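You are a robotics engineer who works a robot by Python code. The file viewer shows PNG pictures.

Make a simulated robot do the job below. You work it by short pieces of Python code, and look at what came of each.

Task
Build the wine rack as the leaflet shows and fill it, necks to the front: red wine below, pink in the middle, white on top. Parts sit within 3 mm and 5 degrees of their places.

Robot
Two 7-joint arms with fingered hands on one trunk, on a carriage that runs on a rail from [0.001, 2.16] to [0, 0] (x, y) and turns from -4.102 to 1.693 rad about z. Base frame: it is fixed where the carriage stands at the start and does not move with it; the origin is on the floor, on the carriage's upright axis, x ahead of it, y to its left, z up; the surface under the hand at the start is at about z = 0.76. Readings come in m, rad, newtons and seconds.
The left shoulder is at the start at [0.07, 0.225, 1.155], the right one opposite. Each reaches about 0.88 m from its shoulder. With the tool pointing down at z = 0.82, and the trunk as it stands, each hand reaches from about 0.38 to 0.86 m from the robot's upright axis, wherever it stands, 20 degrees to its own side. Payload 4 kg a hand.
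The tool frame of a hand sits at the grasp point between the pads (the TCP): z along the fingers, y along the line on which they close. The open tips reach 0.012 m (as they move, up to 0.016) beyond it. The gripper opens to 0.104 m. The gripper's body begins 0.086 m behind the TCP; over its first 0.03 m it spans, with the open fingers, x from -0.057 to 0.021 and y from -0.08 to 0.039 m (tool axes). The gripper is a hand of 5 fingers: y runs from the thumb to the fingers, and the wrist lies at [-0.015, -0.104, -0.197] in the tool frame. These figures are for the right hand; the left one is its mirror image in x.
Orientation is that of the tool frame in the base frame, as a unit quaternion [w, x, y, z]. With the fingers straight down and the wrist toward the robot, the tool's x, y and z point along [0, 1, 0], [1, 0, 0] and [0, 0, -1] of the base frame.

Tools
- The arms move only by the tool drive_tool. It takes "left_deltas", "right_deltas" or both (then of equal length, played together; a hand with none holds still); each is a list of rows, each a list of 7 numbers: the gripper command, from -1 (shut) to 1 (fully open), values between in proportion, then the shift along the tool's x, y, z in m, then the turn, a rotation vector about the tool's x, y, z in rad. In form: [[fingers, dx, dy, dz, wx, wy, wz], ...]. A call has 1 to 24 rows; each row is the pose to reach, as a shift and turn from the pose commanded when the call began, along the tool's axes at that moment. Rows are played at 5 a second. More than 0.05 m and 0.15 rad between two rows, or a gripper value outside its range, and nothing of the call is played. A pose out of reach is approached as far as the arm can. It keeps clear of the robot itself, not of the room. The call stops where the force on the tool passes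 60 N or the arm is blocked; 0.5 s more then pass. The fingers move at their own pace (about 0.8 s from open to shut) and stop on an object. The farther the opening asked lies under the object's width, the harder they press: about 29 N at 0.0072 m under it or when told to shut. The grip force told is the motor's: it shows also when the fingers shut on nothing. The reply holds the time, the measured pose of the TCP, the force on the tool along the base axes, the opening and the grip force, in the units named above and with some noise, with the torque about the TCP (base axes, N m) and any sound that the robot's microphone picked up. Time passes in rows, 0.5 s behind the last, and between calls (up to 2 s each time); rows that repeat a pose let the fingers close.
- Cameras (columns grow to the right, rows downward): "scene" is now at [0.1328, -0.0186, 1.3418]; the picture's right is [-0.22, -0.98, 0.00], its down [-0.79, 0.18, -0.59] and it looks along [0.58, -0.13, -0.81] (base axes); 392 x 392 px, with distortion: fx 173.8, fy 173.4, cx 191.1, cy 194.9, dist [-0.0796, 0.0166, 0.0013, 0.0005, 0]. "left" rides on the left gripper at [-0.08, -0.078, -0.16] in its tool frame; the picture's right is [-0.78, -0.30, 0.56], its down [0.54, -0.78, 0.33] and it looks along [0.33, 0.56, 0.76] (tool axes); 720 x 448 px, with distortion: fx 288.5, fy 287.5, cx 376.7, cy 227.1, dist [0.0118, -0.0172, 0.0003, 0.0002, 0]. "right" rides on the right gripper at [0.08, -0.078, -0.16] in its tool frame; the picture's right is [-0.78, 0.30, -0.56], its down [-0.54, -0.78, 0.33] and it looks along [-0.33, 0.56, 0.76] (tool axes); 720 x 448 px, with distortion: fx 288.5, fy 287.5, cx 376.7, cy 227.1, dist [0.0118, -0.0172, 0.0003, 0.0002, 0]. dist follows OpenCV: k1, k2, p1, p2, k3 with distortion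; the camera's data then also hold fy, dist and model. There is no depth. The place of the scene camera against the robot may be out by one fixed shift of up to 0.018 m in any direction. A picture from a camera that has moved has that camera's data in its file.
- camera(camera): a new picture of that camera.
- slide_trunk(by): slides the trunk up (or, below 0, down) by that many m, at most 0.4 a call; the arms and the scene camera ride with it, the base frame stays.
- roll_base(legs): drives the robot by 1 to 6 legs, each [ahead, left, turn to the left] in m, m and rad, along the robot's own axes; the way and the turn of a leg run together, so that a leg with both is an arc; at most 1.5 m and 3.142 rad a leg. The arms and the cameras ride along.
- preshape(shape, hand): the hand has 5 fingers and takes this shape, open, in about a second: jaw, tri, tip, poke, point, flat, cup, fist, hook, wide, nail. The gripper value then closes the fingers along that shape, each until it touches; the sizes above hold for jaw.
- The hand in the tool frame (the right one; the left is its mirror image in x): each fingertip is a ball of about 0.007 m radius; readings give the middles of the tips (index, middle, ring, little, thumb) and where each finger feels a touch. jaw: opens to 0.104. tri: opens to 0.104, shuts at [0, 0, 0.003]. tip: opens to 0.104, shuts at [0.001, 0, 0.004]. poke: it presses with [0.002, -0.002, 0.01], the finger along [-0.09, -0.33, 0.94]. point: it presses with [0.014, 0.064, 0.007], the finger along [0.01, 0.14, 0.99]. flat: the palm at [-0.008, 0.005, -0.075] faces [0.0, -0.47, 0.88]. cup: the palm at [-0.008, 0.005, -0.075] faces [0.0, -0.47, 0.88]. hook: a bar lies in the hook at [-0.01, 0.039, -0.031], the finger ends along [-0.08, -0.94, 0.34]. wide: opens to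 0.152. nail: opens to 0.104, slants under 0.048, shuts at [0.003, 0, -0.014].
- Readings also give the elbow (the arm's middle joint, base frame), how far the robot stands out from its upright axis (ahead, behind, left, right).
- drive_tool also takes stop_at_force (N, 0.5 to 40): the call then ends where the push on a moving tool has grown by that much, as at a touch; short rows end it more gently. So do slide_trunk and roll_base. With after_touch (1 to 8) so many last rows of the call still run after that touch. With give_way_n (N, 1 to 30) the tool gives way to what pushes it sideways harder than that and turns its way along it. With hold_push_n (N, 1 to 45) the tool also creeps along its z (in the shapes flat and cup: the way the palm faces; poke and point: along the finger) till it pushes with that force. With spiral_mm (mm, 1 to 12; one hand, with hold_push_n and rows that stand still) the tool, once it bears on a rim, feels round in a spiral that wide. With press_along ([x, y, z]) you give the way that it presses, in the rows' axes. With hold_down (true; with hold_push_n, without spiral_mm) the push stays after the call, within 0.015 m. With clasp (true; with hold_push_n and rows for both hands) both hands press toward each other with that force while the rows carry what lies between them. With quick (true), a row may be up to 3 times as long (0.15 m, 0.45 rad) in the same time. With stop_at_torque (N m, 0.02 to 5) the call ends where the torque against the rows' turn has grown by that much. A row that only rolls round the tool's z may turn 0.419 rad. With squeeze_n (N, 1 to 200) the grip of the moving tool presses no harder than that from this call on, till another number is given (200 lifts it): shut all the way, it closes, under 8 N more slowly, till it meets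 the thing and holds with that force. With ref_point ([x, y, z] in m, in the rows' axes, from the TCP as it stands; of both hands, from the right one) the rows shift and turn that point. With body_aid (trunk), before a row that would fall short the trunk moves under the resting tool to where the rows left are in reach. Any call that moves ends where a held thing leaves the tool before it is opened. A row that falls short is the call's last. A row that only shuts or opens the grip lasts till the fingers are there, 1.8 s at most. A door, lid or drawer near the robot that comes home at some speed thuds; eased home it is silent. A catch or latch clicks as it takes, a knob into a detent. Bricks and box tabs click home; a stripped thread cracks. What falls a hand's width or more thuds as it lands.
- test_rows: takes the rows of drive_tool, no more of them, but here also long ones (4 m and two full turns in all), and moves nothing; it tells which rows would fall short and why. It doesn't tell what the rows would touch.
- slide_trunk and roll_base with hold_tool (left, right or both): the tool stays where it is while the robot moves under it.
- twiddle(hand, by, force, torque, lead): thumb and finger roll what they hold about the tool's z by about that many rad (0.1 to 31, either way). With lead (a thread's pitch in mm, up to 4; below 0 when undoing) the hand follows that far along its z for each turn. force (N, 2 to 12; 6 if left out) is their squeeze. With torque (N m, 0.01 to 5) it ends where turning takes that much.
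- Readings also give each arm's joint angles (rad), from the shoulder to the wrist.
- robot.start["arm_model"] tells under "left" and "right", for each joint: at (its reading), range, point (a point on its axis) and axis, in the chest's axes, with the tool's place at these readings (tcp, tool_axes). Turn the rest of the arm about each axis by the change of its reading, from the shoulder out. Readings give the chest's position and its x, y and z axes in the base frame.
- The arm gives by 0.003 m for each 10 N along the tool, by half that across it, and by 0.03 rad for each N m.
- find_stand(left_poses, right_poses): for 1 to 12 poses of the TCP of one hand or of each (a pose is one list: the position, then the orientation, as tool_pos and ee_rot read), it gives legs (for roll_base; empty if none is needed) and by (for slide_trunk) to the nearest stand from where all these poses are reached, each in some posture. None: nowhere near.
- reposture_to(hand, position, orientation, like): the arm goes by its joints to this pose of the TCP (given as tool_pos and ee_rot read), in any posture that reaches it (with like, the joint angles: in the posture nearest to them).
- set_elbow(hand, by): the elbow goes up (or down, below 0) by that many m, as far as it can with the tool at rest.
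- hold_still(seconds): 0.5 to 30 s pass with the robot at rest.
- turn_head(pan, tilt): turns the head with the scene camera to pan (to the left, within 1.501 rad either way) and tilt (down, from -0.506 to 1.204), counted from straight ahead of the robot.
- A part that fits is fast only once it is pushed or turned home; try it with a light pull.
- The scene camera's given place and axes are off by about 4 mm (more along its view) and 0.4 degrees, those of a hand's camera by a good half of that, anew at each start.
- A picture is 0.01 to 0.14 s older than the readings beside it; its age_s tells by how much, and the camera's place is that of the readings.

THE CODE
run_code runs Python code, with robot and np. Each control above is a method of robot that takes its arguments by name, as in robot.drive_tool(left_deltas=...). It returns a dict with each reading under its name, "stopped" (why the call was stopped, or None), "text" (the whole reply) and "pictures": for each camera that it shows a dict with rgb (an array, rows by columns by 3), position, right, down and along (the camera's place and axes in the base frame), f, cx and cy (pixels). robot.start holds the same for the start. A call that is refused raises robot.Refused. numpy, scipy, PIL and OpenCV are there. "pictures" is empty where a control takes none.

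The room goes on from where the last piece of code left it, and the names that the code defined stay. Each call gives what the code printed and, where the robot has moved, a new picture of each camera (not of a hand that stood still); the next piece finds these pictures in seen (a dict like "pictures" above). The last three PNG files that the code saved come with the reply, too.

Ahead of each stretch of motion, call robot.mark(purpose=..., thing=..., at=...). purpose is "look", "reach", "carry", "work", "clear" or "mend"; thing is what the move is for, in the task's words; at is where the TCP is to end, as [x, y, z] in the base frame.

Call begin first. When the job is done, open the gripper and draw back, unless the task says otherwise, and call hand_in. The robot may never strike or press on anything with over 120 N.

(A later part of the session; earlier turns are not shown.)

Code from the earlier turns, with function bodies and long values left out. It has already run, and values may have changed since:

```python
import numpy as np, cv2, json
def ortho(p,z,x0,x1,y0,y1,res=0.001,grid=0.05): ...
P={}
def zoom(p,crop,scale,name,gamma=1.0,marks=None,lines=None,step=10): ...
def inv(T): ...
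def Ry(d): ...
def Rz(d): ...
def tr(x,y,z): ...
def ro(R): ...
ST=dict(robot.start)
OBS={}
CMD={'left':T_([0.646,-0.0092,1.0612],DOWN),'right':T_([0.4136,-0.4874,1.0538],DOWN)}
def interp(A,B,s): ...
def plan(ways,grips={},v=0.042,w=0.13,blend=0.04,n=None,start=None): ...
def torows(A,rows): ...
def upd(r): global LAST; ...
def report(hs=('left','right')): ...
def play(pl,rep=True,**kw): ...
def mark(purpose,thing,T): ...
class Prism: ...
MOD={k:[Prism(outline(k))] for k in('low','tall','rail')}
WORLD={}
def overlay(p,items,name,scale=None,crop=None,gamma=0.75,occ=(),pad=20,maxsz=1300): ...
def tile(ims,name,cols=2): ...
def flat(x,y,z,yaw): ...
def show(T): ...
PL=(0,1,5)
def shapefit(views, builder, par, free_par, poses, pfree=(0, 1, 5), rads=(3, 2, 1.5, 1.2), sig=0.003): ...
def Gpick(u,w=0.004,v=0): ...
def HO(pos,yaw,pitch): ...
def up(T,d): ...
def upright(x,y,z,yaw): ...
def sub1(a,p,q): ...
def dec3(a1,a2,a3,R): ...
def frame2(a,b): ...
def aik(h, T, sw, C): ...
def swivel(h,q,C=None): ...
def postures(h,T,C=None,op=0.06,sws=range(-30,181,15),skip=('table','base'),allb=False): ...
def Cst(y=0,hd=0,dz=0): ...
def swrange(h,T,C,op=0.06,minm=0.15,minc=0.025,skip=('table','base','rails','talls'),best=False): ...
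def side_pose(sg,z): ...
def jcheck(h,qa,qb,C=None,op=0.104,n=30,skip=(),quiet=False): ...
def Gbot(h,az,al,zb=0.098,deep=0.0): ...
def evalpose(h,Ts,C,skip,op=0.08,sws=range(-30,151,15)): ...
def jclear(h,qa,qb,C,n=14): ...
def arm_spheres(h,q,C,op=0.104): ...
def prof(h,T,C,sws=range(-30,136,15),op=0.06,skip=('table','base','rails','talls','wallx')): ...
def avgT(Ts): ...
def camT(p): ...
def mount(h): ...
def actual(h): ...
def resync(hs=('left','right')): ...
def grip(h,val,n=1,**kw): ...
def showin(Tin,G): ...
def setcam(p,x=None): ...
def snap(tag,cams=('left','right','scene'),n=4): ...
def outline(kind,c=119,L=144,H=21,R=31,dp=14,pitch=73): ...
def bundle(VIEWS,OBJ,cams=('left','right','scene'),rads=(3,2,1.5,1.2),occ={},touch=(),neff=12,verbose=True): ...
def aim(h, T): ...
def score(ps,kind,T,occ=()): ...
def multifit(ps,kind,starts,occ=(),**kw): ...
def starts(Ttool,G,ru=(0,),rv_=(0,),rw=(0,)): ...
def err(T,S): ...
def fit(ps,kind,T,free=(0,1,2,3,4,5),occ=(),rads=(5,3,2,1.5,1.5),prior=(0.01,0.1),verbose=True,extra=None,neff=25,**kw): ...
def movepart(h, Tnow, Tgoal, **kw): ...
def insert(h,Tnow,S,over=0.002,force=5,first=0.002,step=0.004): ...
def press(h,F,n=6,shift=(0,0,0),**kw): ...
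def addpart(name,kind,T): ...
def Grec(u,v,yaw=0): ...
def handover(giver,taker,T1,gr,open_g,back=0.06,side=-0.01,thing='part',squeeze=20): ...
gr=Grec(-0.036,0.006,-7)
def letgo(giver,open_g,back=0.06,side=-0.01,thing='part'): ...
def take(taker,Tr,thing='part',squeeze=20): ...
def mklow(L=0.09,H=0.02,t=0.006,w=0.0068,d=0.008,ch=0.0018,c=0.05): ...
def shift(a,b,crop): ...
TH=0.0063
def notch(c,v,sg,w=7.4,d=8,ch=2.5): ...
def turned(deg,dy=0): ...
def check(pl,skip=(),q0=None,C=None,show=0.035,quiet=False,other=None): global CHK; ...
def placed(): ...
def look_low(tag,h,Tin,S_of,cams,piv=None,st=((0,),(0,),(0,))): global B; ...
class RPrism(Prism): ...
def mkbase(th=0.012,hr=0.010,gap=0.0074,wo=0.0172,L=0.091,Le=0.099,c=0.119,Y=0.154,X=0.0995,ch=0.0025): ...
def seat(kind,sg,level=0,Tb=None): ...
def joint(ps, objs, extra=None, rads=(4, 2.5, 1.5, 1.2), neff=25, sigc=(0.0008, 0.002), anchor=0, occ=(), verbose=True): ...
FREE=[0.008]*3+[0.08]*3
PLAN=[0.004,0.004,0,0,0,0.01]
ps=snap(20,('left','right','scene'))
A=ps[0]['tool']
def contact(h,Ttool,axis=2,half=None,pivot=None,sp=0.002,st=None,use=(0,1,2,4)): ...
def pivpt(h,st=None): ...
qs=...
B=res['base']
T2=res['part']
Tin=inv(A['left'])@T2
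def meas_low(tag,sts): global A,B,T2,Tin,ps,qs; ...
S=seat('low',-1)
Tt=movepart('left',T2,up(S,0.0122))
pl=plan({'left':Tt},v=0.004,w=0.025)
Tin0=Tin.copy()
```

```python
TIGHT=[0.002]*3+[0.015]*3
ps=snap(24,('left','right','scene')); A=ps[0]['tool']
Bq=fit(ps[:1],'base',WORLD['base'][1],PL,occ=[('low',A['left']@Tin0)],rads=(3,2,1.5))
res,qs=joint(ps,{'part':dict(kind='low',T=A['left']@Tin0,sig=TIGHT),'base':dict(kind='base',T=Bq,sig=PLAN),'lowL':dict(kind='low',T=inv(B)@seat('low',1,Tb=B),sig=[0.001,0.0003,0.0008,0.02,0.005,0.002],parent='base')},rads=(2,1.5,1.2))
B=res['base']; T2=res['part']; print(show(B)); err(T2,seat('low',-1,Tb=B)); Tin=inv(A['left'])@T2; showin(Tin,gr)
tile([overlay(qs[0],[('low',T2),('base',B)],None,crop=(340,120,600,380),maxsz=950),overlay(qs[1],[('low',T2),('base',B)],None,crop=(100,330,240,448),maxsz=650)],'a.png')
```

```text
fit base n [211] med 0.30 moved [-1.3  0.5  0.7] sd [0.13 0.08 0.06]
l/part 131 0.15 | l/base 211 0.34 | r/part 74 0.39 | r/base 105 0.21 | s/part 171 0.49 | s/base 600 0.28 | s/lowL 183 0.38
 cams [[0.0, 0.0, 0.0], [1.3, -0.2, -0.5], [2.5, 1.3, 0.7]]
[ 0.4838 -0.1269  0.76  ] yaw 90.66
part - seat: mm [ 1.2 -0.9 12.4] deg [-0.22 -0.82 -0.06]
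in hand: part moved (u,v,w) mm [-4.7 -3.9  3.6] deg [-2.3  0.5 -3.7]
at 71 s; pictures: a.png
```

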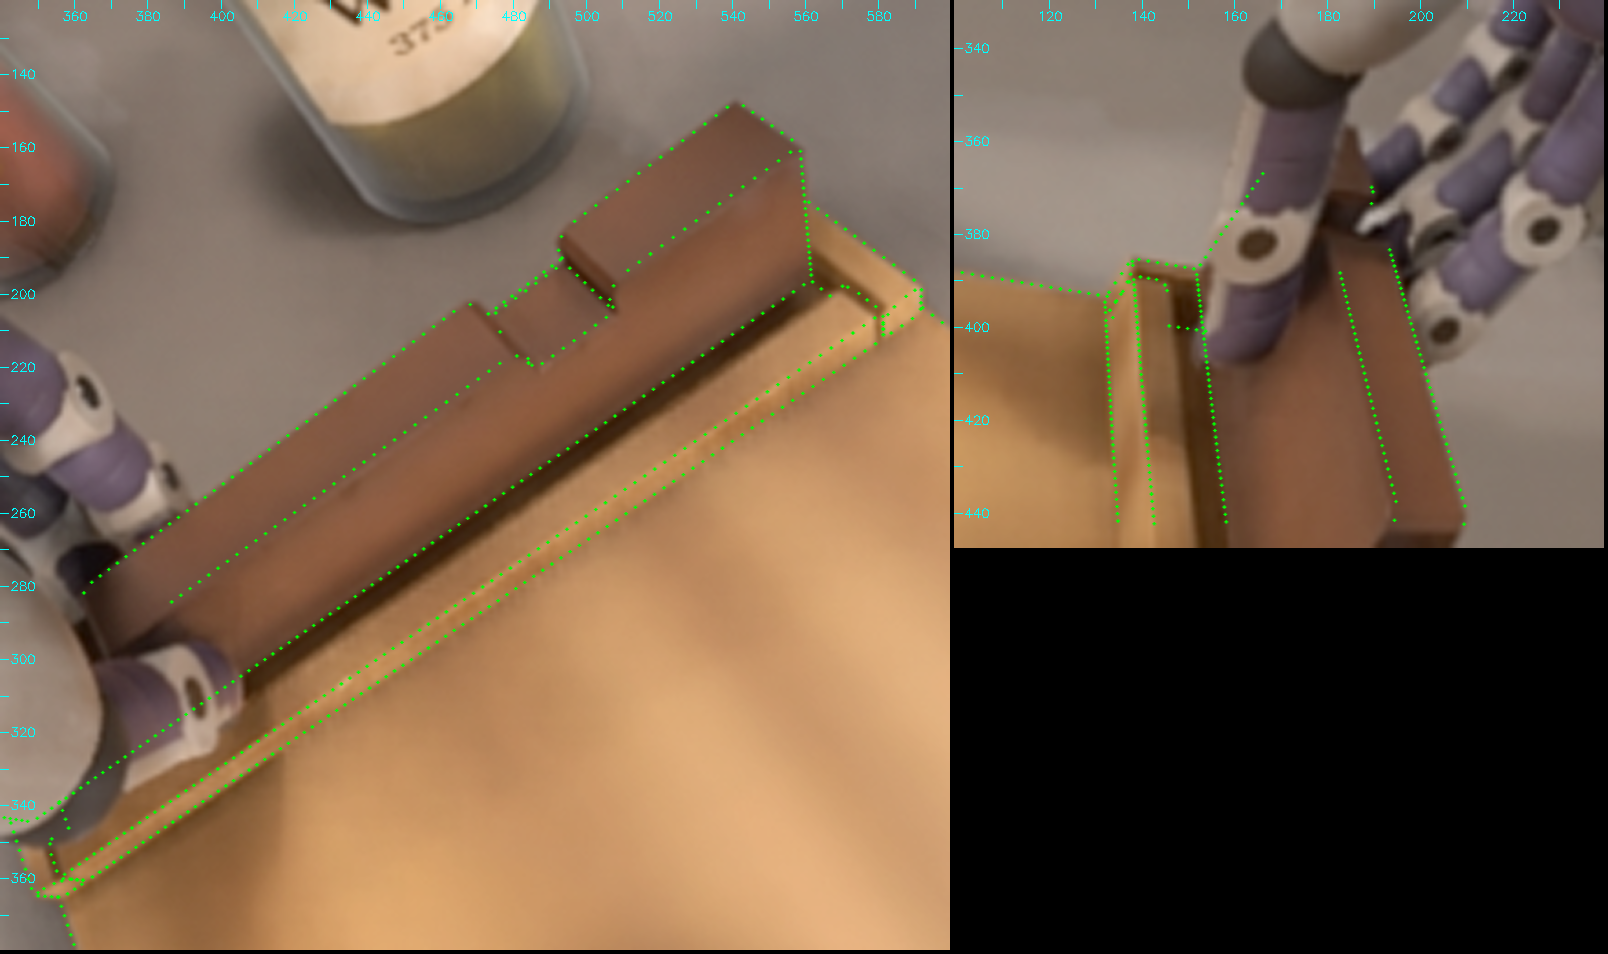

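```python
WORLD['base']=('base',B); S=seat('low',-1)
T3=insert('left',T2,S,over=0.003,force=8,first=0.001,step=0.002)
ps=snap(25,('left','right','scene')); A=ps[0]['tool']
res,qs=joint(ps,{'part':dict(kind='low',T=A['left']@Tin,sig=[0.003]*3+[0.03]*3),'base':dict(kind='base',T=B,sig=PLAN),'lowL':dict(kind='low',T=inv(B)@seat('low',1,Tb=B),sig=[0.001,0.0003,0.0008,0.02,0.005,0.002],parent='base')},rads=(4,2.5,1.5,1.2))
B=res['base']; T2=res['part']; print(show(B)); err(T2,seat('low',-1,Tb=B)); showin(inv(A['left'])@T2,gr)
tile([overlay(qs[0],[('low',T2),('base',B)],None,crop=(340,120,610,380),maxsz=950),overlay(qs[1],[('low',T2),('base',B)],None,crop=(100,330,240,448),maxsz=650)],'a.png')
```

```text
stopped: stopped in row 9 (left hand): the force on the tool changed by as much as was asked; the commanded pose now lies on the row's line, as far along as the tool got | went down mm 10.0 of 12.4
left pos [ 0.5188 -0.2474  0.8037] off mm [0.7 1.5 0.9] deg [ 0.1 -0.  -0.1] F [0.9, 0.0, 0.3] M [-0.01, 0.02, -0.07] open 0.0037 grip 9.8 q [ 1.25 -0.15 -1.44  0.61  1.72 -0.87 -0.73] elbow [0.41 0.14 1.05]
   t: 73.5 | left_touch: [[-0.0069, 0.0039, 0.0044], [0.0106, 0.0025, 0.0034], [0.026, 0.0011, 0.0003], [0.0419, -0.0028, -0.0131], [0.0005, -0.0116, 0.0032]] | left joints allow a turn about the tool's z of: [0.175, -1.571] | chest position: [-0.0004, 0.1482, 1.1562] | stopped in row 9 (left hand): the force on the tool changed by as much as was asked; the commanded pose now lies on the row's line, as far along as the tool got
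l/part 103 0.33 | l/base 214 0.31 | r/part 34 0.10 | r/base 101 0.19 | s/part 128 0.25 | s/base 590 0.21 | s/lowL 191 0.36
 cams [[0.0, 0.0, 0.0], [0.1, -0.1, -0.8], [1.6, 0.8, 0.8]]
[ 0.4859 -0.126   0.76  ] yaw 90.21
part - seat: mm [0.1 1.9 5.8] deg [2.58 1.7  0.45]
in hand: part moved (u,v,w) mm [-4.7 -0.7  5.2] deg [-4.8  0.7 -1.8]
at 74 s; pictures: scene, left, a.png
```

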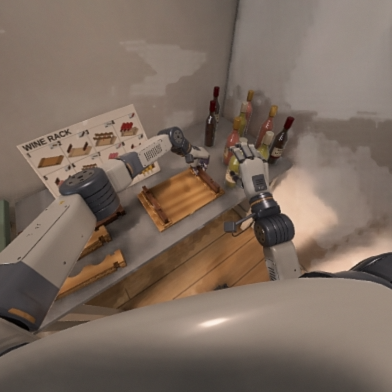

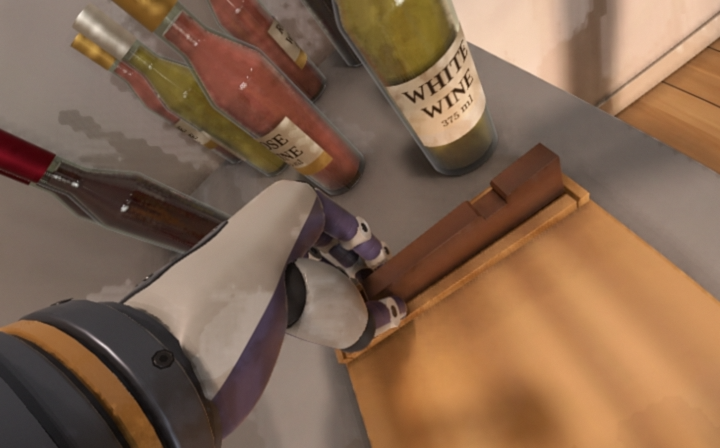

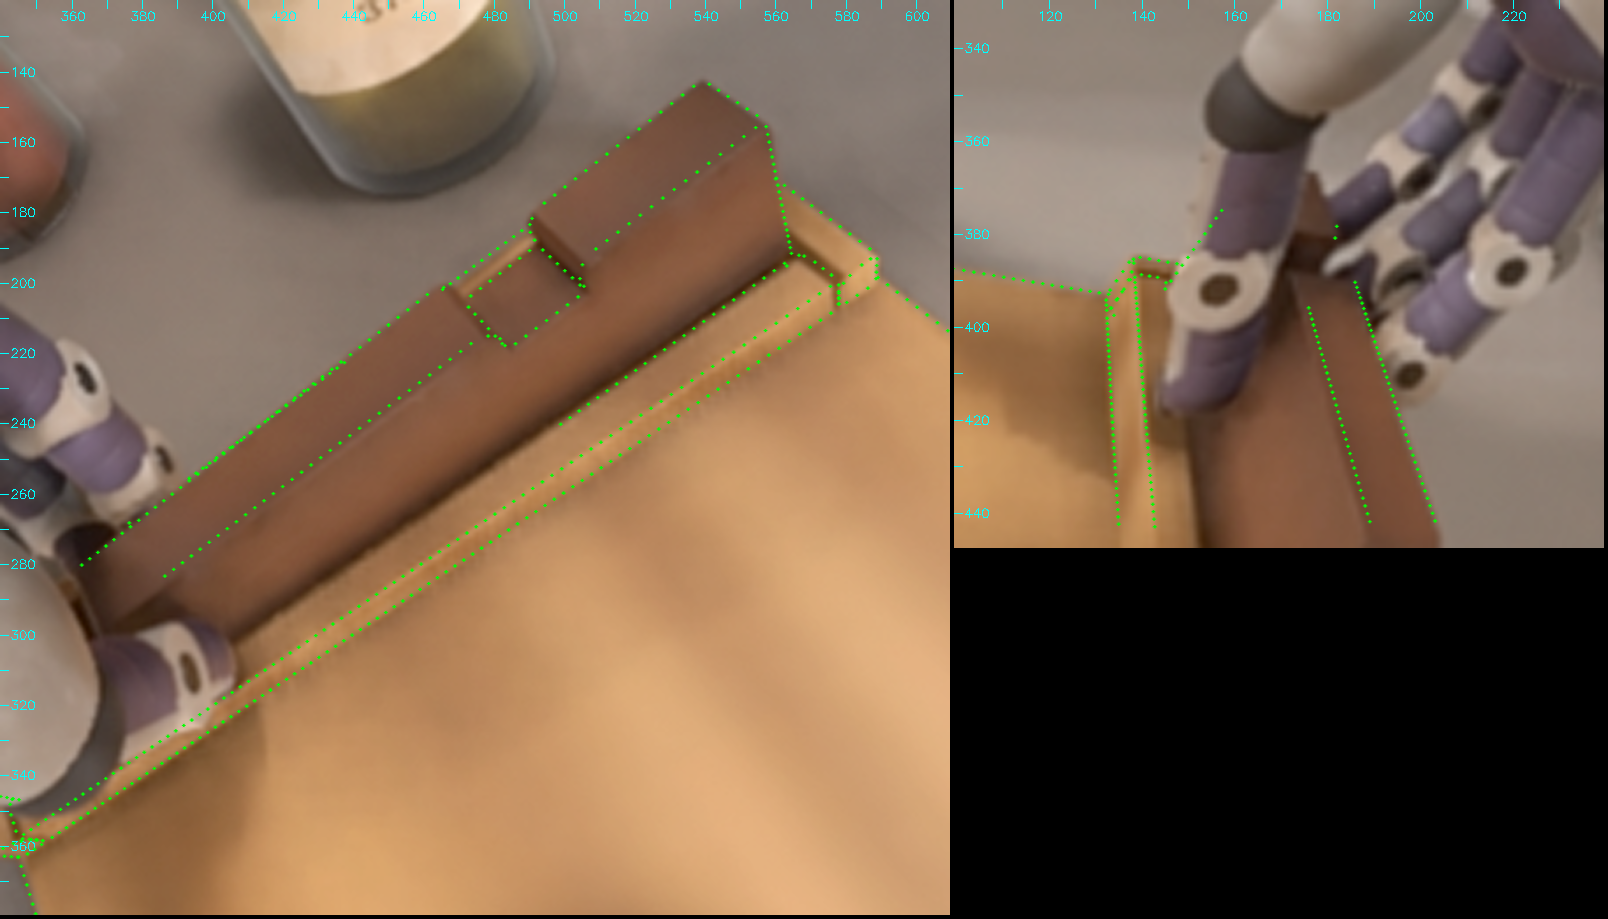

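```python
mark('work','low side',up(CMD['left'],-0.003))
Tin=inv(A['left'])@T2
D=press('left',6,n=4)
ps=snap(26,('left','right','scene')); A=ps[0]['tool']
res,qs=joint(ps,{'part':dict(kind='low',T=A['left']@Tin,sig=[0.003]*3+[0.03]*3),'base':dict(kind='base',T=B,sig=PLAN),'lowL':dict(kind='low',T=inv(B)@seat('low',1,Tb=B),sig=[0.001,0.0003,0.0008,0.02,0.005,0.002],parent='base')},rads=(4,2.5,1.5,1.2))
B=res['base']; T2=res['part']; print(show(B)); err(T2,seat('low',-1,Tb=B)); showin(inv(A['left'])@T2,gr)
tile([overlay(qs[0],[('low',T2),('base',B)],None,crop=(340,120,610,380),maxsz=950),overlay(qs[1],[('low',T2),('base',B)],None,crop=(100,330,240,448),maxsz=650)],'a.png')
```

```text
stopped: None | moved mm [-0.2  0.2 -0.6]
left pos [ 0.519  -0.2475  0.8029] off mm [1.1 1.2 0.7] deg [-0.  -0.1 -0.1] F [1.3, 0.8, 5.0] M [0.04, 0.0, -0.04] open 0.004 grip 9.8 q [ 1.24 -0.16 -1.43  0.61  1.72 -0.87 -0.73] elbow [0.41 0.14 1.05]
   t: 74.5 | left_mean force: [1.63, -0.14, 4.21] | left_touch: [[-0.0074, 0.0037, 0.0054], [0.0107, 0.0019, 0.0042], [0.0268, -0.0008, 0.0013], [0.0421, -0.0015, -0.0134], [0.0013, -0.0115, 0.0045]] | right_mean force: [-0.01, 0.26, 0.43] | left joints allow a turn about the tool's z of: [0.175, -1.571] | chest position: [-0.0006, 0.1484, 1.1563]
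l/part 109 0.45 | l/base 206 0.33 | r/part 34 0.22 | r/base 100 0.16 | s/part 115 0.17 | s/base 600 0.22 | s/lowL 180 0.34
 cams [[0.0, 0.0, 0.0], [0.2, -0.4, -0.6], [1.5, 1.0, 0.5]]
[ 0.486  -0.1257  0.76  ] yaw 90.07
part - seat: mm [0.3 2.1 6.2] deg [3.29 1.59 0.67]
in hand: part moved (u,v,w) mm [-4.9  0.3  5.3] deg [-5.6  0.9 -1.9]
at 75 s; pictures: scene, a.png
```

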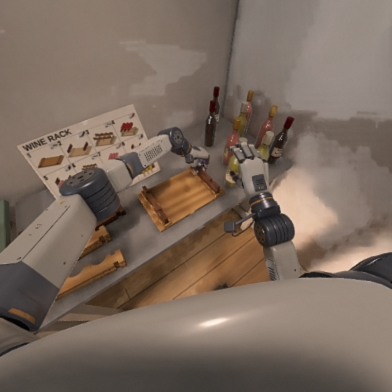

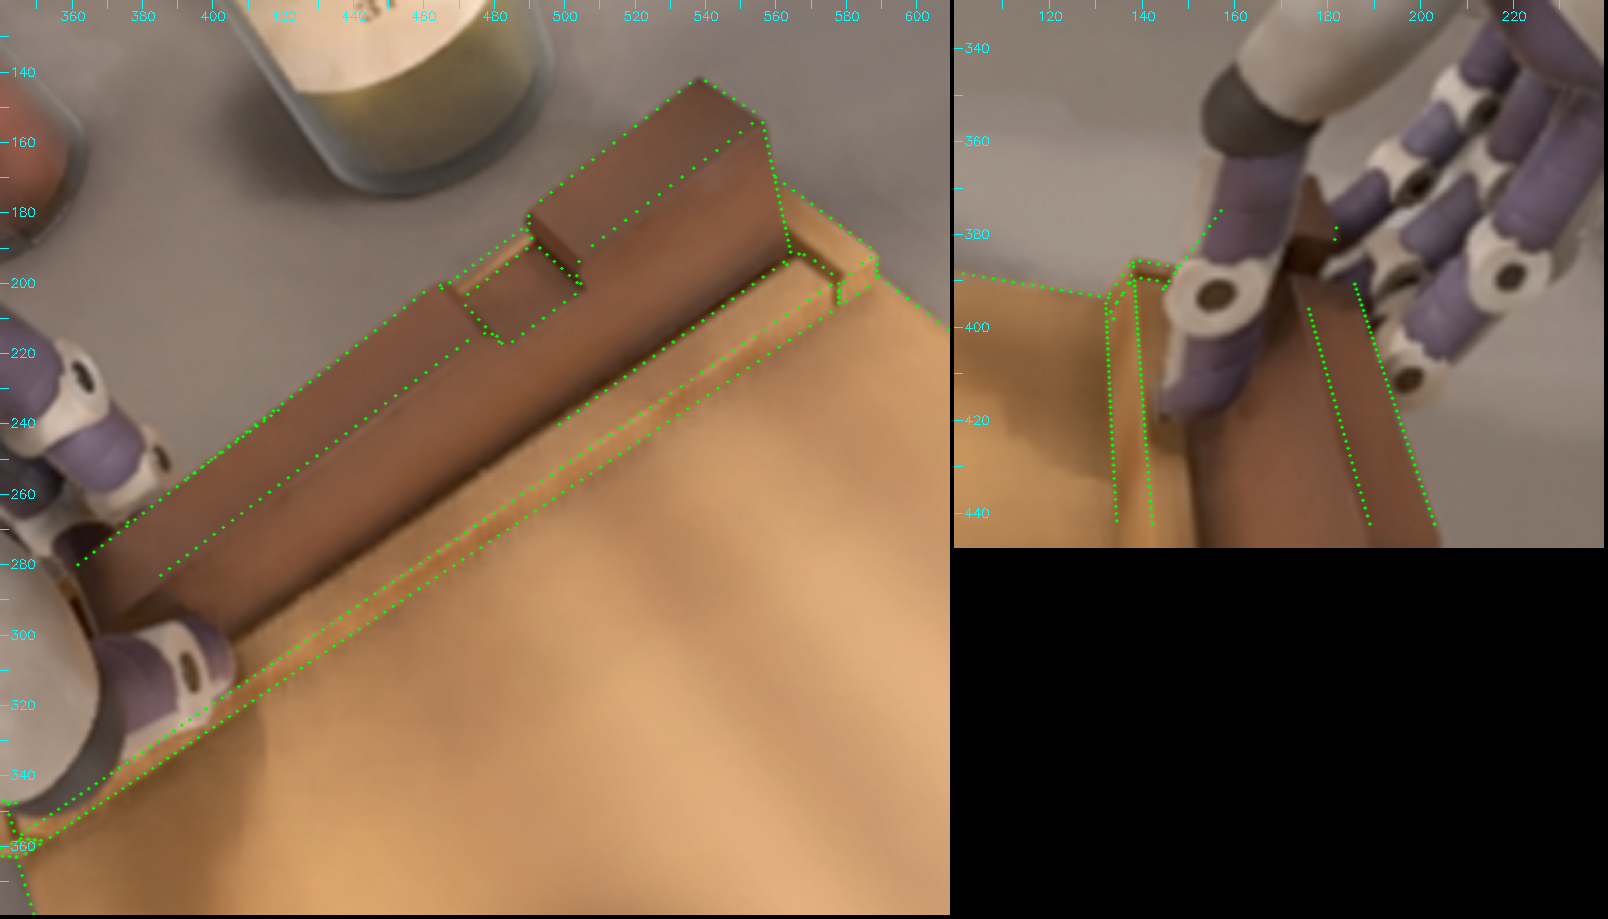

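```python
S=seat('low',-1,Tb=B)
res2,qs2=joint(ps,{'base':dict(kind='base',T=B,sig=PLAN),'part':dict(kind='low',T=inv(B)@S,sig=[0.001,0.001,0.001,0.02,0.01,0.01],parent='base'),'lowL':dict(kind='low',T=inv(B)@seat('low',1,Tb=B),sig=[0.001,0.0003,0.0008,0.02,0.005,0.002],parent='base')},rads=(4,2.5,1.5,1.2))
err(res2['part'],seat('low',-1,Tb=res2['base']))
tile([overlay(qs[0],[('low',S),('base',B)],None,crop=(440,120,610,280),maxsz=800),overlay(qs[1],[('low',S),('base',B)],None,crop=(110,340,230,448),maxsz=650),overlay(qs2[0],[('low',res2['part']),('base',res2['base'])],None,crop=(440,120,610,280),maxsz=800),overlay(qs2[1],[('low',res2['part']),('base',res2['base'])],None,crop=(110,340,230,448),maxsz=650)],'a.png')
```

```text
l/base 214 0.40 | l/part 133 0.53 | r/base 103 0.17 | r/part 45 0.59 | s/base 602 0.22 | s/part 157 0.17 | s/lowL 177 0.34
 cams [[0.0, 0.0, 0.0], [-1.3, 0.6, -1.1], [1.6, 1.1, 0.3]]
part - seat: mm [-0.6 -0.1  3.6] deg [ 1.63  1.5  -0.07]
at 75 s; pictures: a.png
```

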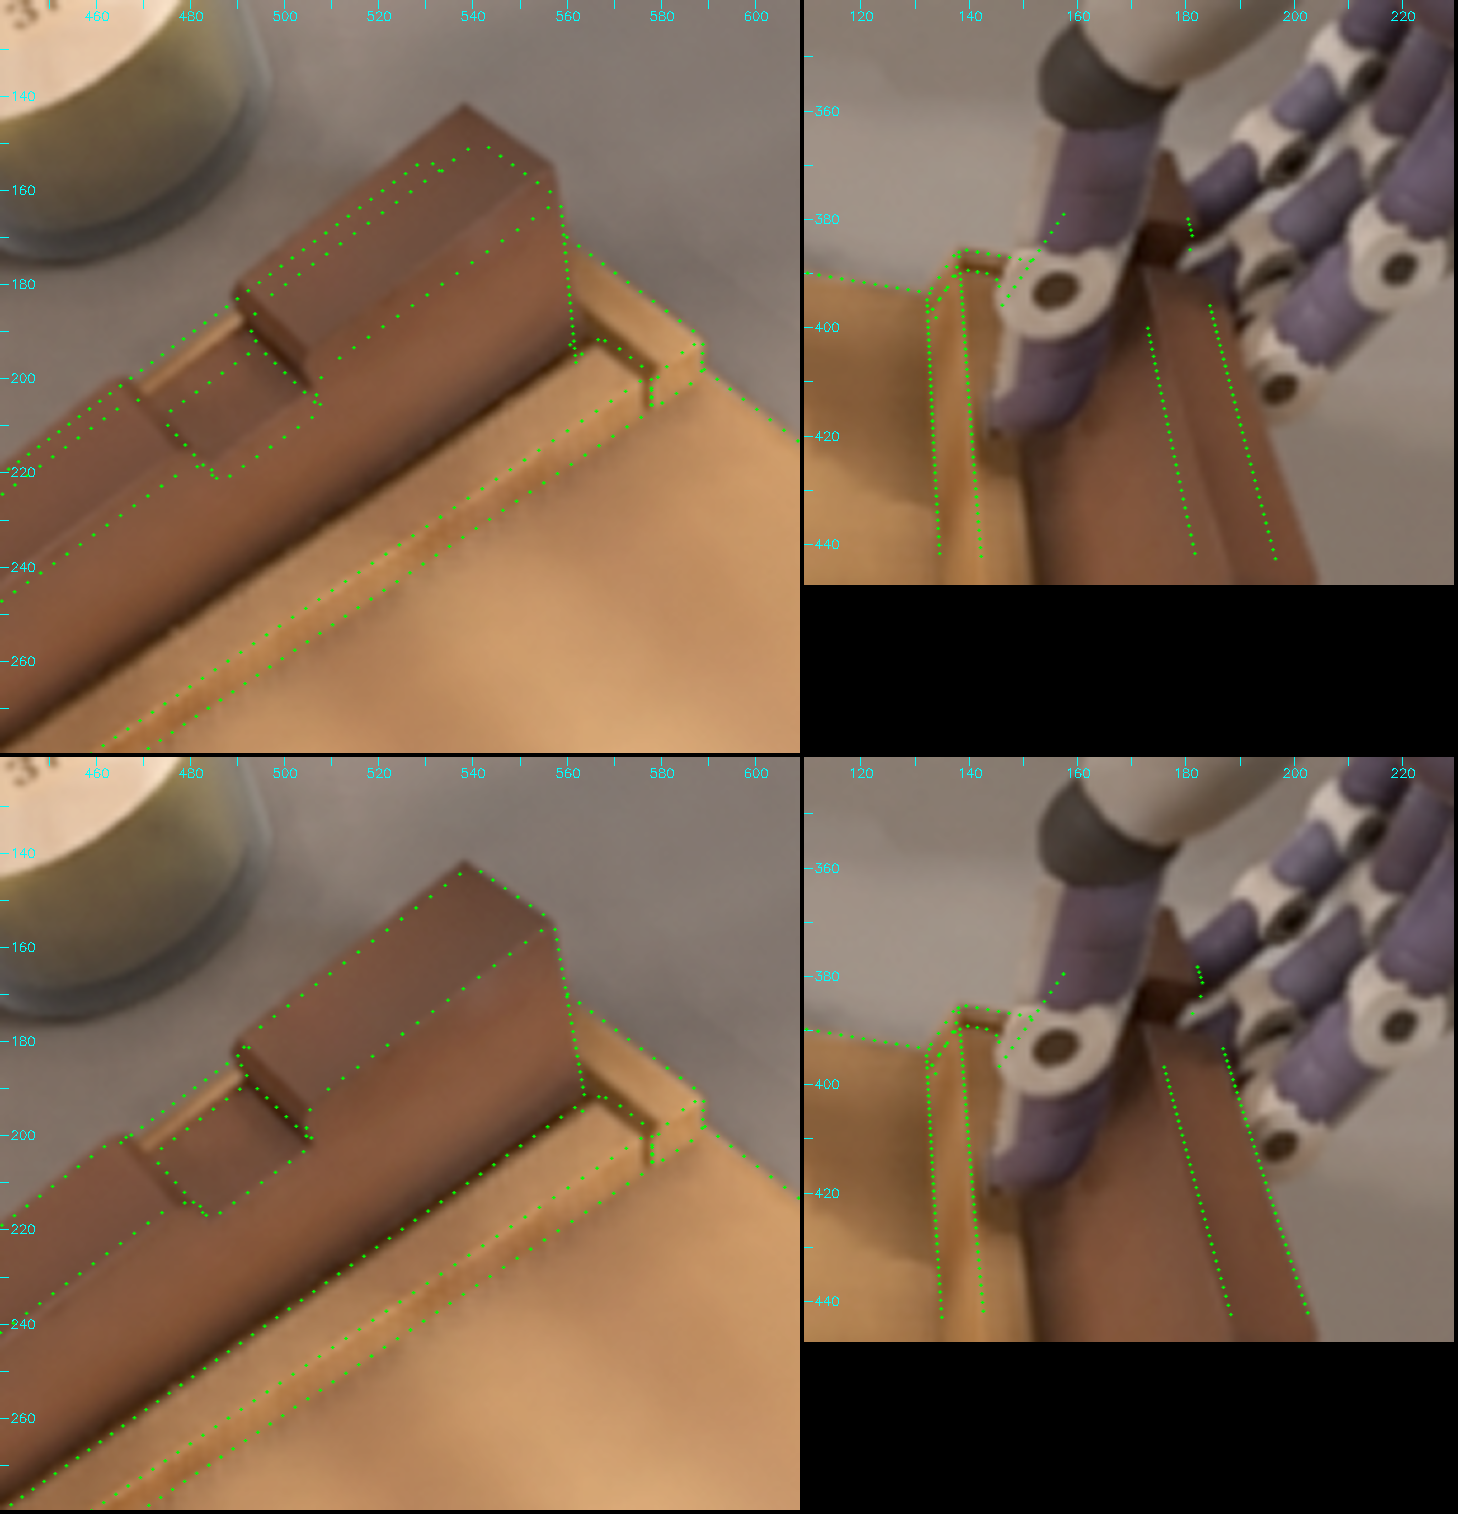

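```python
B=res2['base']; T2=res2['part']; WORLD['base']=('base',B); S=seat('low',-1); Tin=inv(A['left'])@T2
CMD['left']=A['left']
g1=tr(0.0012,0,0.0012)@T2@inv(Tin); g2=tr(0.0008,0,0.0012)@S@ro(Rz(-0.5))@inv(Tin)
pl={'left':[(g1,-1),(interp(g1,g2,0.5),-1),(g2,-1),(g2,-1)]}
r=robot.drive_tool(left_deltas=torows(CMD['left'],pl['left']),stop_at_force=8); upd(r); CMD['left']=actual('left'); print(r['stopped']); report(('left',))
def meas2(tag):
    global B,T2,A,ps,qs
    ps=snap(tag,('left','right','scene')); A=ps[0]['tool']
    res2,qs=joint(ps,{'base':dict(kind='base',T=B,sig=PLAN),'part':dict(kind='low',T=inv(B)@seat('low',-1,Tb=B),sig=[0.001,0.002,0.001,0.02,0.01,0.02],parent='base'),'lowL':dict(kind='low',T=inv(B)@seat('low',1,Tb=B),sig=[0.001,0.0003,0.0008,0.02,0.005,0.002],parent='base')},rads=(5,3,2,1.5,1.2))
    B=res2['base']; T2=res2['part']; print(show(B)); err(T2,seat('low',-1,Tb=B))
    tile([overlay(qs[0],[('low',T2),('base',B)],None,crop=(440,120,610,280),maxsz=800),overlay(qs[1],[('low',T2),('base',B)],None,crop=(110,340,230,448),maxsz=650)],'a.png')
meas2(27)
```

```text
None
left pos [ 0.52   -0.2487  0.8007] off mm [2.1 0.8 0.2] deg [-0.  -0.1 -0.2] F [1.2, 1.2, 6.4] M [0.06, -0.02, -0.05] open 0.0046 grip 9.9 q [ 1.23 -0.12 -1.44  0.69  1.69 -0.82 -0.7 ] elbow [0.42 0.15 1.05]
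   t: 75.8 | left_touch: [[-0.0066, 0.0039, 0.0046], [0.0102, 0.0013, 0.0043], [0.027, 0.0005, 0.0015], [0.0419, -0.0008, -0.0126], [0.0007, -0.0112, 0.0035]] | left joints allow a turn about the tool's z of: [0.175, -1.571] | chest position: [-0.0003, 0.1495, 1.1545]
l/base 226 0.28 | l/part 91 0.43 | r/base 98 0.20 | r/part 44 0.25 | s/base 593 0.22 | s/part 106 0.22 | s/lowL 188 0.36
 cams [[0.0, 0.0, 0.0], [0.6, 0.0, -0.2], [2.2, 0.9, 0.7]]
[ 0.4855 -0.1271  0.76  ] yaw 90.14
part - seat: mm [0.4 0.9 1.9] deg [ 0.75 -0.35  0.4 ]
at 76 s; pictures: scene, a.png
```

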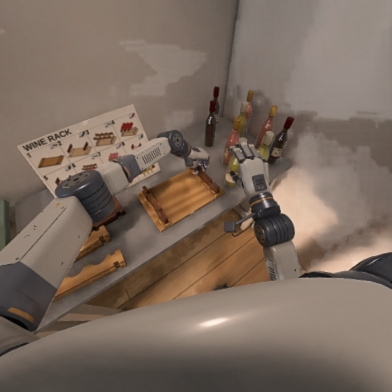

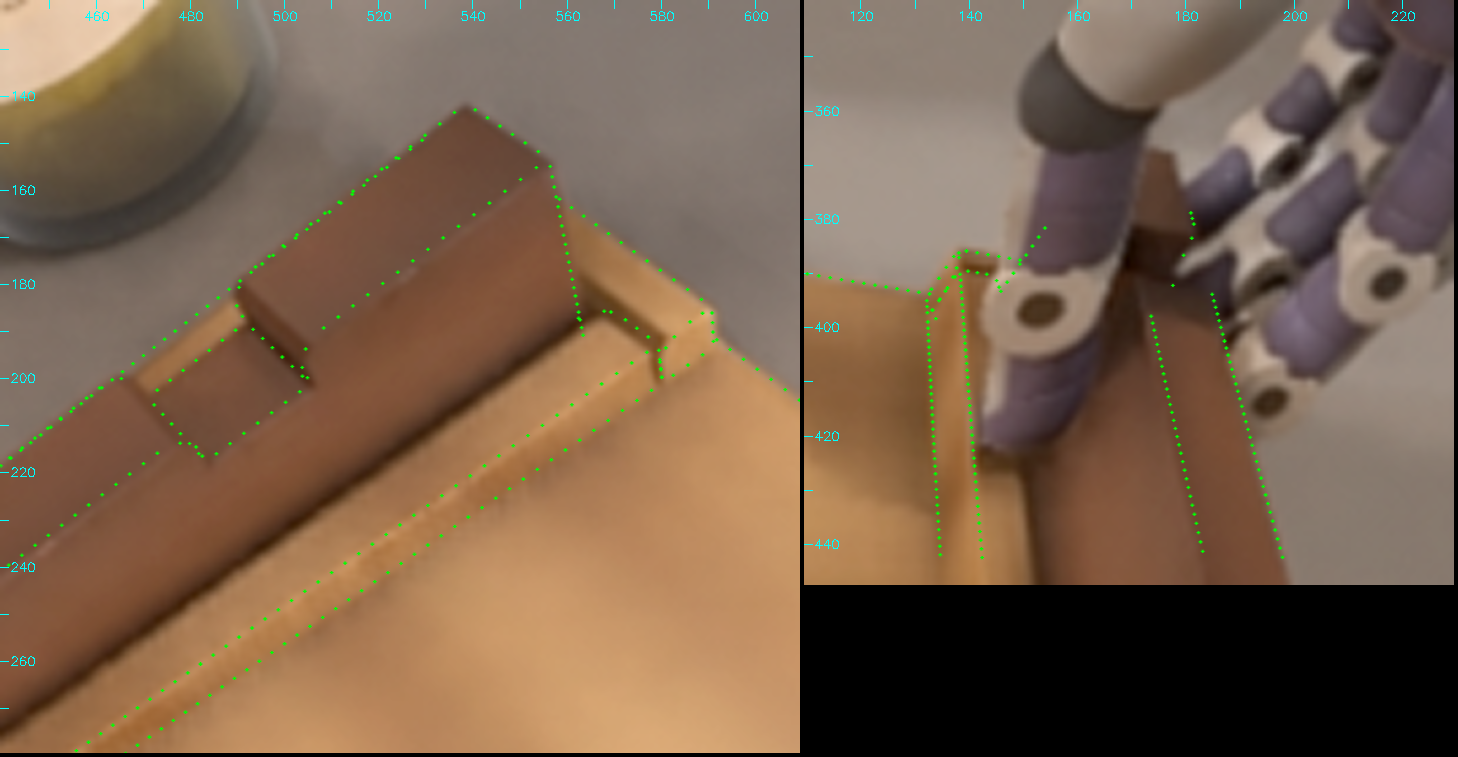

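```python
WORLD['base']=('base',B); addpart('lowR','low',seat('low',-1)); addpart('lowL','low',seat('low',1))
MOD['rail']=[Prism(outline('rail',c=120,L=145,pitch=74),-TH,TH)]
ks=['left5','left6','left7','left14','scene1','scene2','scene0']
P['left14']['rgb'].shape
ims=[ortho(P[k],0.798,0.33,0.56,0.14,0.49,0.0005,0.05) for k in('left5','left14','scene1','scene2')]
tile(ims,'a.png')
tile([zoom(P['left14'],(260,330,460,448),7,None,0.7)],'b.png')
```

```text
at 76 s; pictures: a.png, b.png
```

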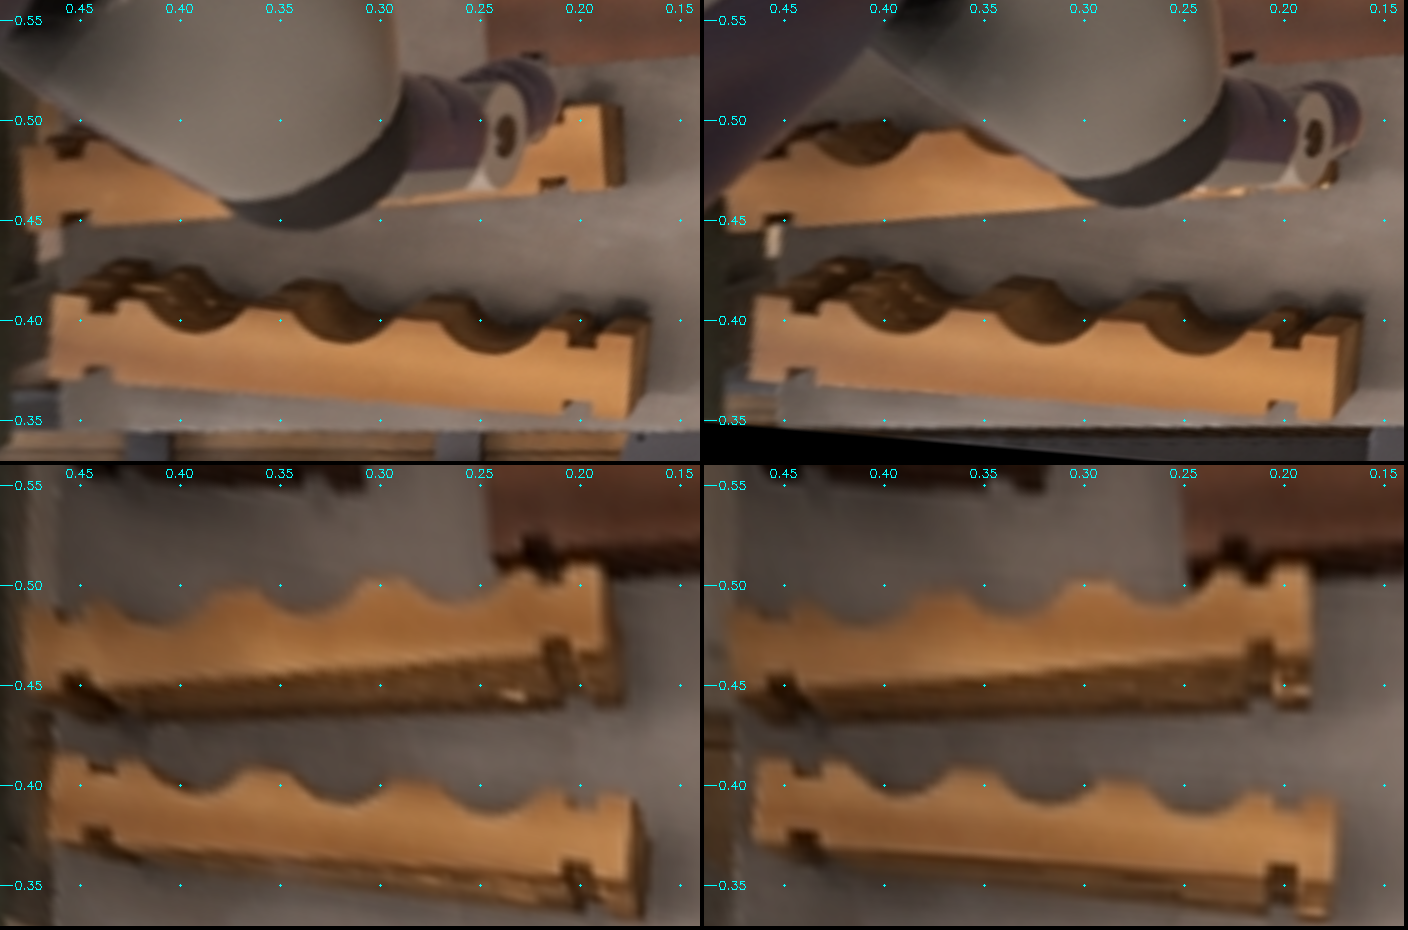

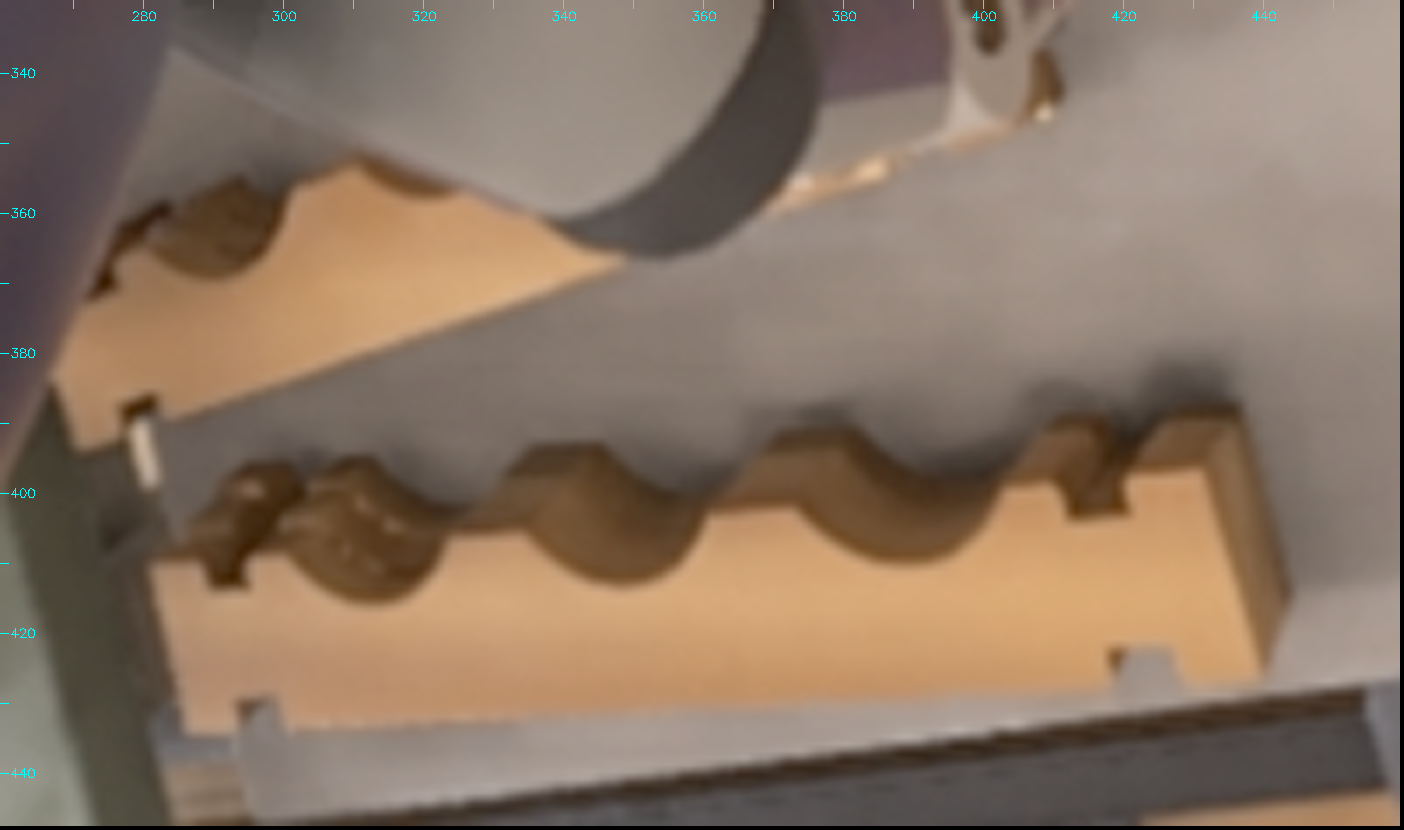

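```python
class Face:
    def __init__(s,poly,w):
        n=len(poly); s.E=[(np.r_[poly[i],w],np.r_[poly[(i+1)%n],w],np.array([0,0,1.]),np.array([0,0,-1.])) for i in range(n)]
    def blocks(s,c,X): return np.zeros(len(X),bool)
def mkrailtop(c=0.12,L=0.145,H=0.021,R=0.031,dp=0.014,pitch=0.074): return [Face(outline('rail',c*1e3,L*1e3,H*1e3,R*1e3,dp*1e3,pitch*1e3),TH)]
MOD['railtop']=mkrailtop(); MOD['talltop']=[Face(outline('tall'),TH)]
ZS=lambda n: 0.76+2*TH*n-TH
RA=flat(0.382,0.319,ZS(3),-4); RB=flat(0.476,0.333,ZS(3),4.5)
RA=fit([P[k] for k in('left5','left14','left6','scene1')],'railtop',RA,(0,1,2,5),rads=(4,2,1.5)); print(show(RA))
RB=fit([P[k] for k in('left1','left5','left14','scene1','scene2')],'railtop',RB,(0,1,2,5),rads=(4,2,1.5)); print(show(RB))
rp=dict(c=0.12,L=0.145,H=0.021,R=0.031,dp=0.014,pitch=0.074)
rp2,_=shapefit([(P[k],i,()) for i,k in enumerate(('left5','left14','left6','left16','left1'))],mkrailtop,rp,list(rp),[RA]*4+[RB],rads=(2,1.5))
tile([overlay(P['left14'],[('railtop',RA),('railtop',RB)],None,maxsz=1000),overlay(P['left1'],[('railtop',RB)],None,maxsz=500)],'a.png')
TA=fit([P[k] for k in('left1','left0','left14','scene1','scene2')],'talltop',flat(0.5749,0.1807,ZS(2),4),(0,1,2,5),rads=(3,2,1.5)); print(show(TA))
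TB=fit([P[k] for k in('left0','scene1','scene2','left1')],'talltop',flat(0.622,0.395,ZS(2),-2),(0,1,5),rads=(8,5,3,2,1.5)); print(show(TB))
tile([overlay(P['left0'],[('talltop',TA),('talltop',TB)],None,maxsz=900),overlay(P['scene2'],[('talltop',TA),('talltop',TB)],None,maxsz=600)],'b.png')
```

```text
fit railtop n [221, 221, 221, 221] med 0.20 moved [ 0.6  0.6  2.7 -0.1] sd [0.23 0.15 0.31 0.04]
[0.3825 0.3183 0.7942] yaw -4.07
 fit railtop n [67, 140, 147, 221, 221] med 0.19 moved [ 0.6  0.7  2.7 -0. ] sd [0.09 0.06 0.18 0.04]
[0.4767 0.3324 0.7942] yaw 4.50
{'c': np.float64(119.7), 'L': np.float64(144.7), 'H': np.float64(21.0), 'R': np.float64(30.2), 'dp': np.float64(14.4), 'pitch': np.float64(73.8)} med 0.14
 fit talltop n [162, 76, 76, 162, 164] med 0.25 moved [ 0.6 -0.1  0.8  0.2] sd [0.08 0.08 0.18 0.07]
[0.5749 0.1801 0.7797] yaw 4.25
 fit talltop n [101, 163, 164, 94] med 0.19 moved [-6.3  3.  -0.1] sd [0.13 0.1  0.12]
[0.6252 0.4012 0.7789] yaw -2.11
at 76 s; pictures: a.png, b.png
```

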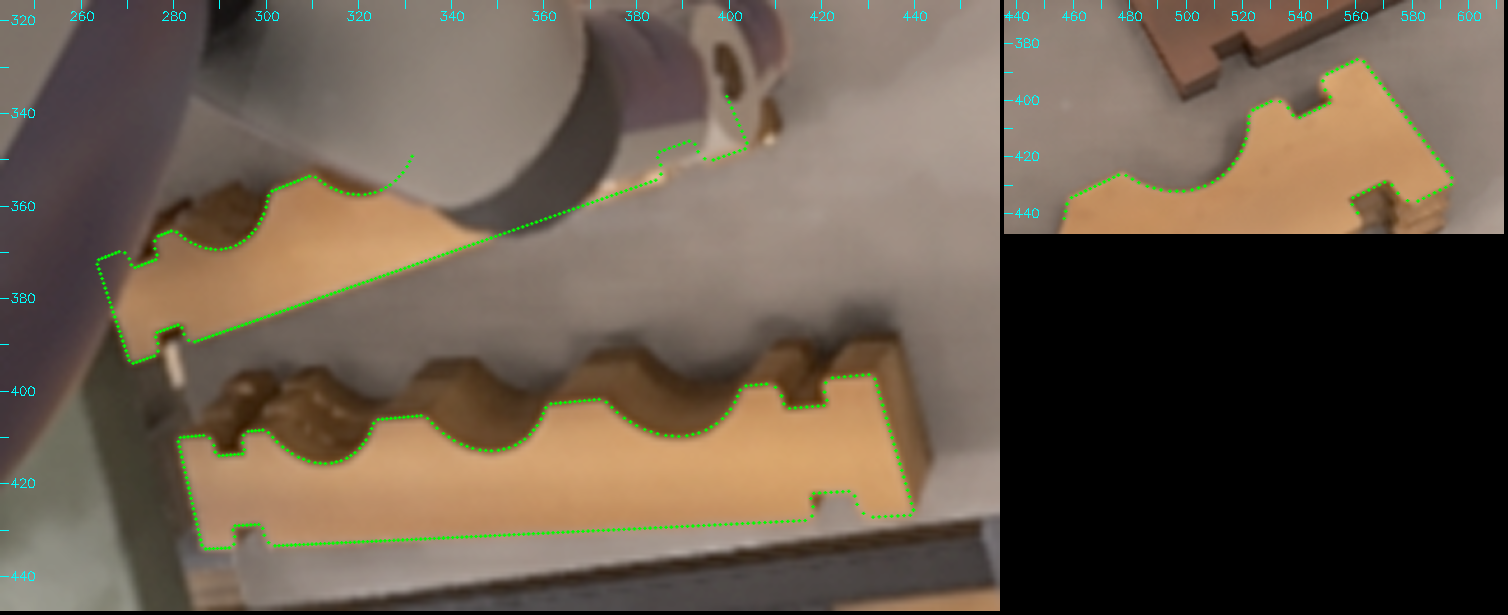

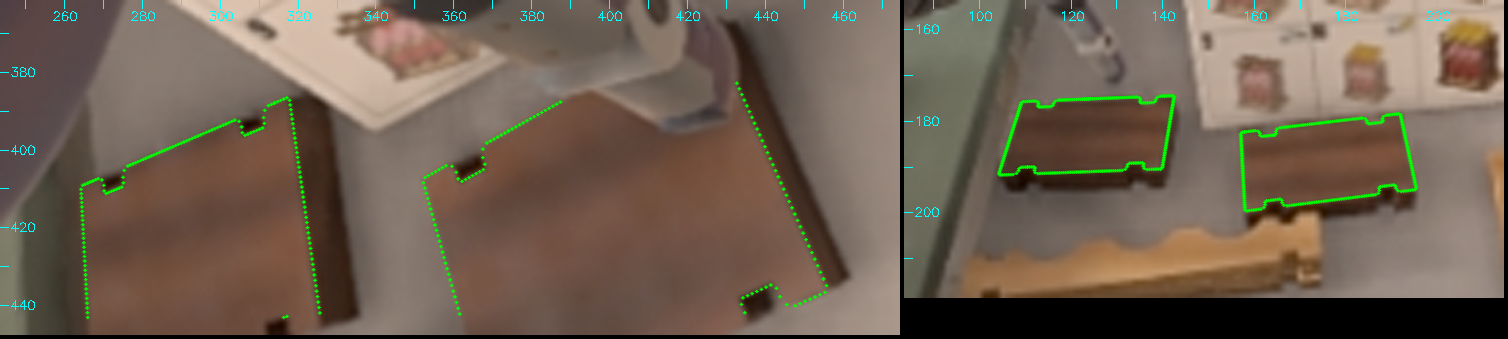

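```python
TH=0.0065; ZS=lambda n: 0.76+2*TH*n-TH
_o=outline
def outline(kind,c=120,L=145,H=21,R=30.5,dp=14.4,pitch=74,_o=_o): return _o(kind,c,L,H,R,dp,pitch)
for k in('low','tall','rail'): MOD[k]=[Prism(outline(k),-TH,TH)]
MOD['railtop']=[Face(outline('rail'),TH)]; MOD['talltop']=[Face(outline('tall'),TH)]
for T in(RA,RB): T[2,3]=ZS(3)
for T in(TA,TB): T[2,3]=ZS(2)
del OBS['rails'],OBS['talls']
def stackobs(name,T,n,L,Hh):
    if n==0: OBS.pop(name,None); return
    T=T.copy(); T[2,3]=0.76+TH*n; OBS[name]=('box',T,np.array([L+0.003,Hh+0.003,TH*n]))
stackobs('RA',RA,3,0.145,0.021); stackobs('RB',RB,3,0.145,0.021); stackobs('TA',TA,2,0.075,0.045); stackobs('TB',TB,2,0.075,0.045)
gpr=Gpick(-0.072,0.005,-0.006); grr=Grec(0.0,-0.003,6); gpt=Gpick(-0.022,0.005); grt=Grec(0.027,0.028,6)
SK=('table','base','RA','RB','TA','TB','lowL','lowR','wallx','desk')
def sr(h,T,C): return swrange(h,T,C,minc=0.03,skip=SK)
for y,hd,dz in[(0.15,0,0),(0.15,8,0),(0.15,15,0),(0.1,10,0)]:
    C=Cst(y,hd,dz); print((y,hd,dz),'pick RA',sr('left',RA@gpr,C),'RB',sr('left',RB@gpr,C),'TA',sr('left',TA@gpt,C),'TB',sr('left',TB@gpt,C))
    print('   rails',[sr('right',seat('rail',s,l)@grr,C) for l in(0,2) for s in(1,-1)])
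    print('   talls',[sr('right',seat('tall',s,l)@grt,C) for l in(0,1) for s in(1,-1)])
    for pos,yaw,pit in[((0.53,0.13,0.95),-5,65),((0.55,0.15,0.97),0,70),((0.52,0.12,0.93),-10,55)]:
        H=HO(pos,yaw,pit); print('   HO',pos,yaw,pit,'l',sr('left',H@gpr,C),'r',sr('right',H@grr,C))
```

```text
(0.15, 0, 0) pick RA - RB -15..115(0.138) TA -5..130(0.161) TB -25..40,80..125(0.104)
   rails ['-20..115(0.120)', '-15..110,135..145(0.131)', '40..135(0.207)', '-']
   talls ['35..125(0.171)', '70..115(0.045)', '40..120(0.228)', '65..120(0.136)']
   HO (0.53, 0.13, 0.95) -5 65 l -20..60,90..105(0.290) r 60..140(0.231)
   HO (0.55, 0.15, 0.97) 0 70 l -20..60,85..95(0.282) r 60..145(0.232)
   HO (0.52, 0.12, 0.93) -10 55 l -20..60,85..120(0.292) r 65..140(0.209)
(0.15, 8, 0) pick RA -15..115(0.143) RB -15..120(0.138) TA 0..135(0.161) TB -20..40,80..130(0.104)
   rails ['-25..110,130..150(0.120)', '-', '45..140(0.207)', '-']
   talls ['35..115(0.151)', '70..105,115..125(0.045)', '45..120(0.229)', '65..120(0.136)']
   HO (0.53, 0.13, 0.95) -5 65 l -20..70,85..115(0.290) r 65..135(0.231)
   HO (0.55, 0.15, 0.97) 0 70 l -15..70,85..105(0.282) r 60..135(0.232)
   HO (0.52, 0.12, 0.93) -10 55 l -20..70,80..125(0.292) r 65..130(0.209)
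(0.15, 15, 0) pick RA -15..120(0.143) RB -15..125(0.138) TA 10..135(0.161) TB -15..50,75..130(0.104)
   rails ['-25..160(0.120)', '-', '45..140(0.207)', '-']
   talls ['40..125(0.174)', '70..125(0.045)', '45..45,60..120(0.231)', '65..120(0.136)']
   HO (0.53, 0.13, 0.95) -5 65 l -15..125(0.290) r 65..125(0.231)
   HO (0.55, 0.15, 0.97) 0 70 l -15..115(0.282) r 65..130(0.232)
   HO (0.52, 0.12, 0.93) -10 55 l -15..130(0.292) r 65..125(0.209)
(0.1, 10, 0) pick RA -15..115(0.143) RB -15..120(0.138) TA -5..130(0.161) TB -25..130(0.104)
   rails ['-20..110,135..145(0.120)', '-', '50..135(0.207)', '-']
   talls ['35..45,80..120(0.159)', '70..125(0.045)', '65..125(0.235)', '60..120(0.136)']
   HO (0.53, 0.13, 0.95) -5 65 l -20..120(0.290) r 65..140(0.231)
   HO (0.55, 0.15, 0.97) 0 70 l -15..115(0.282) r 65..140(0.232)
   HO (0.52, 0.12, 0.93) -10 55 l -15..120(0.292) r 65..135(0.209)
at 76 s; pictures: none, as the robot has not moved
```

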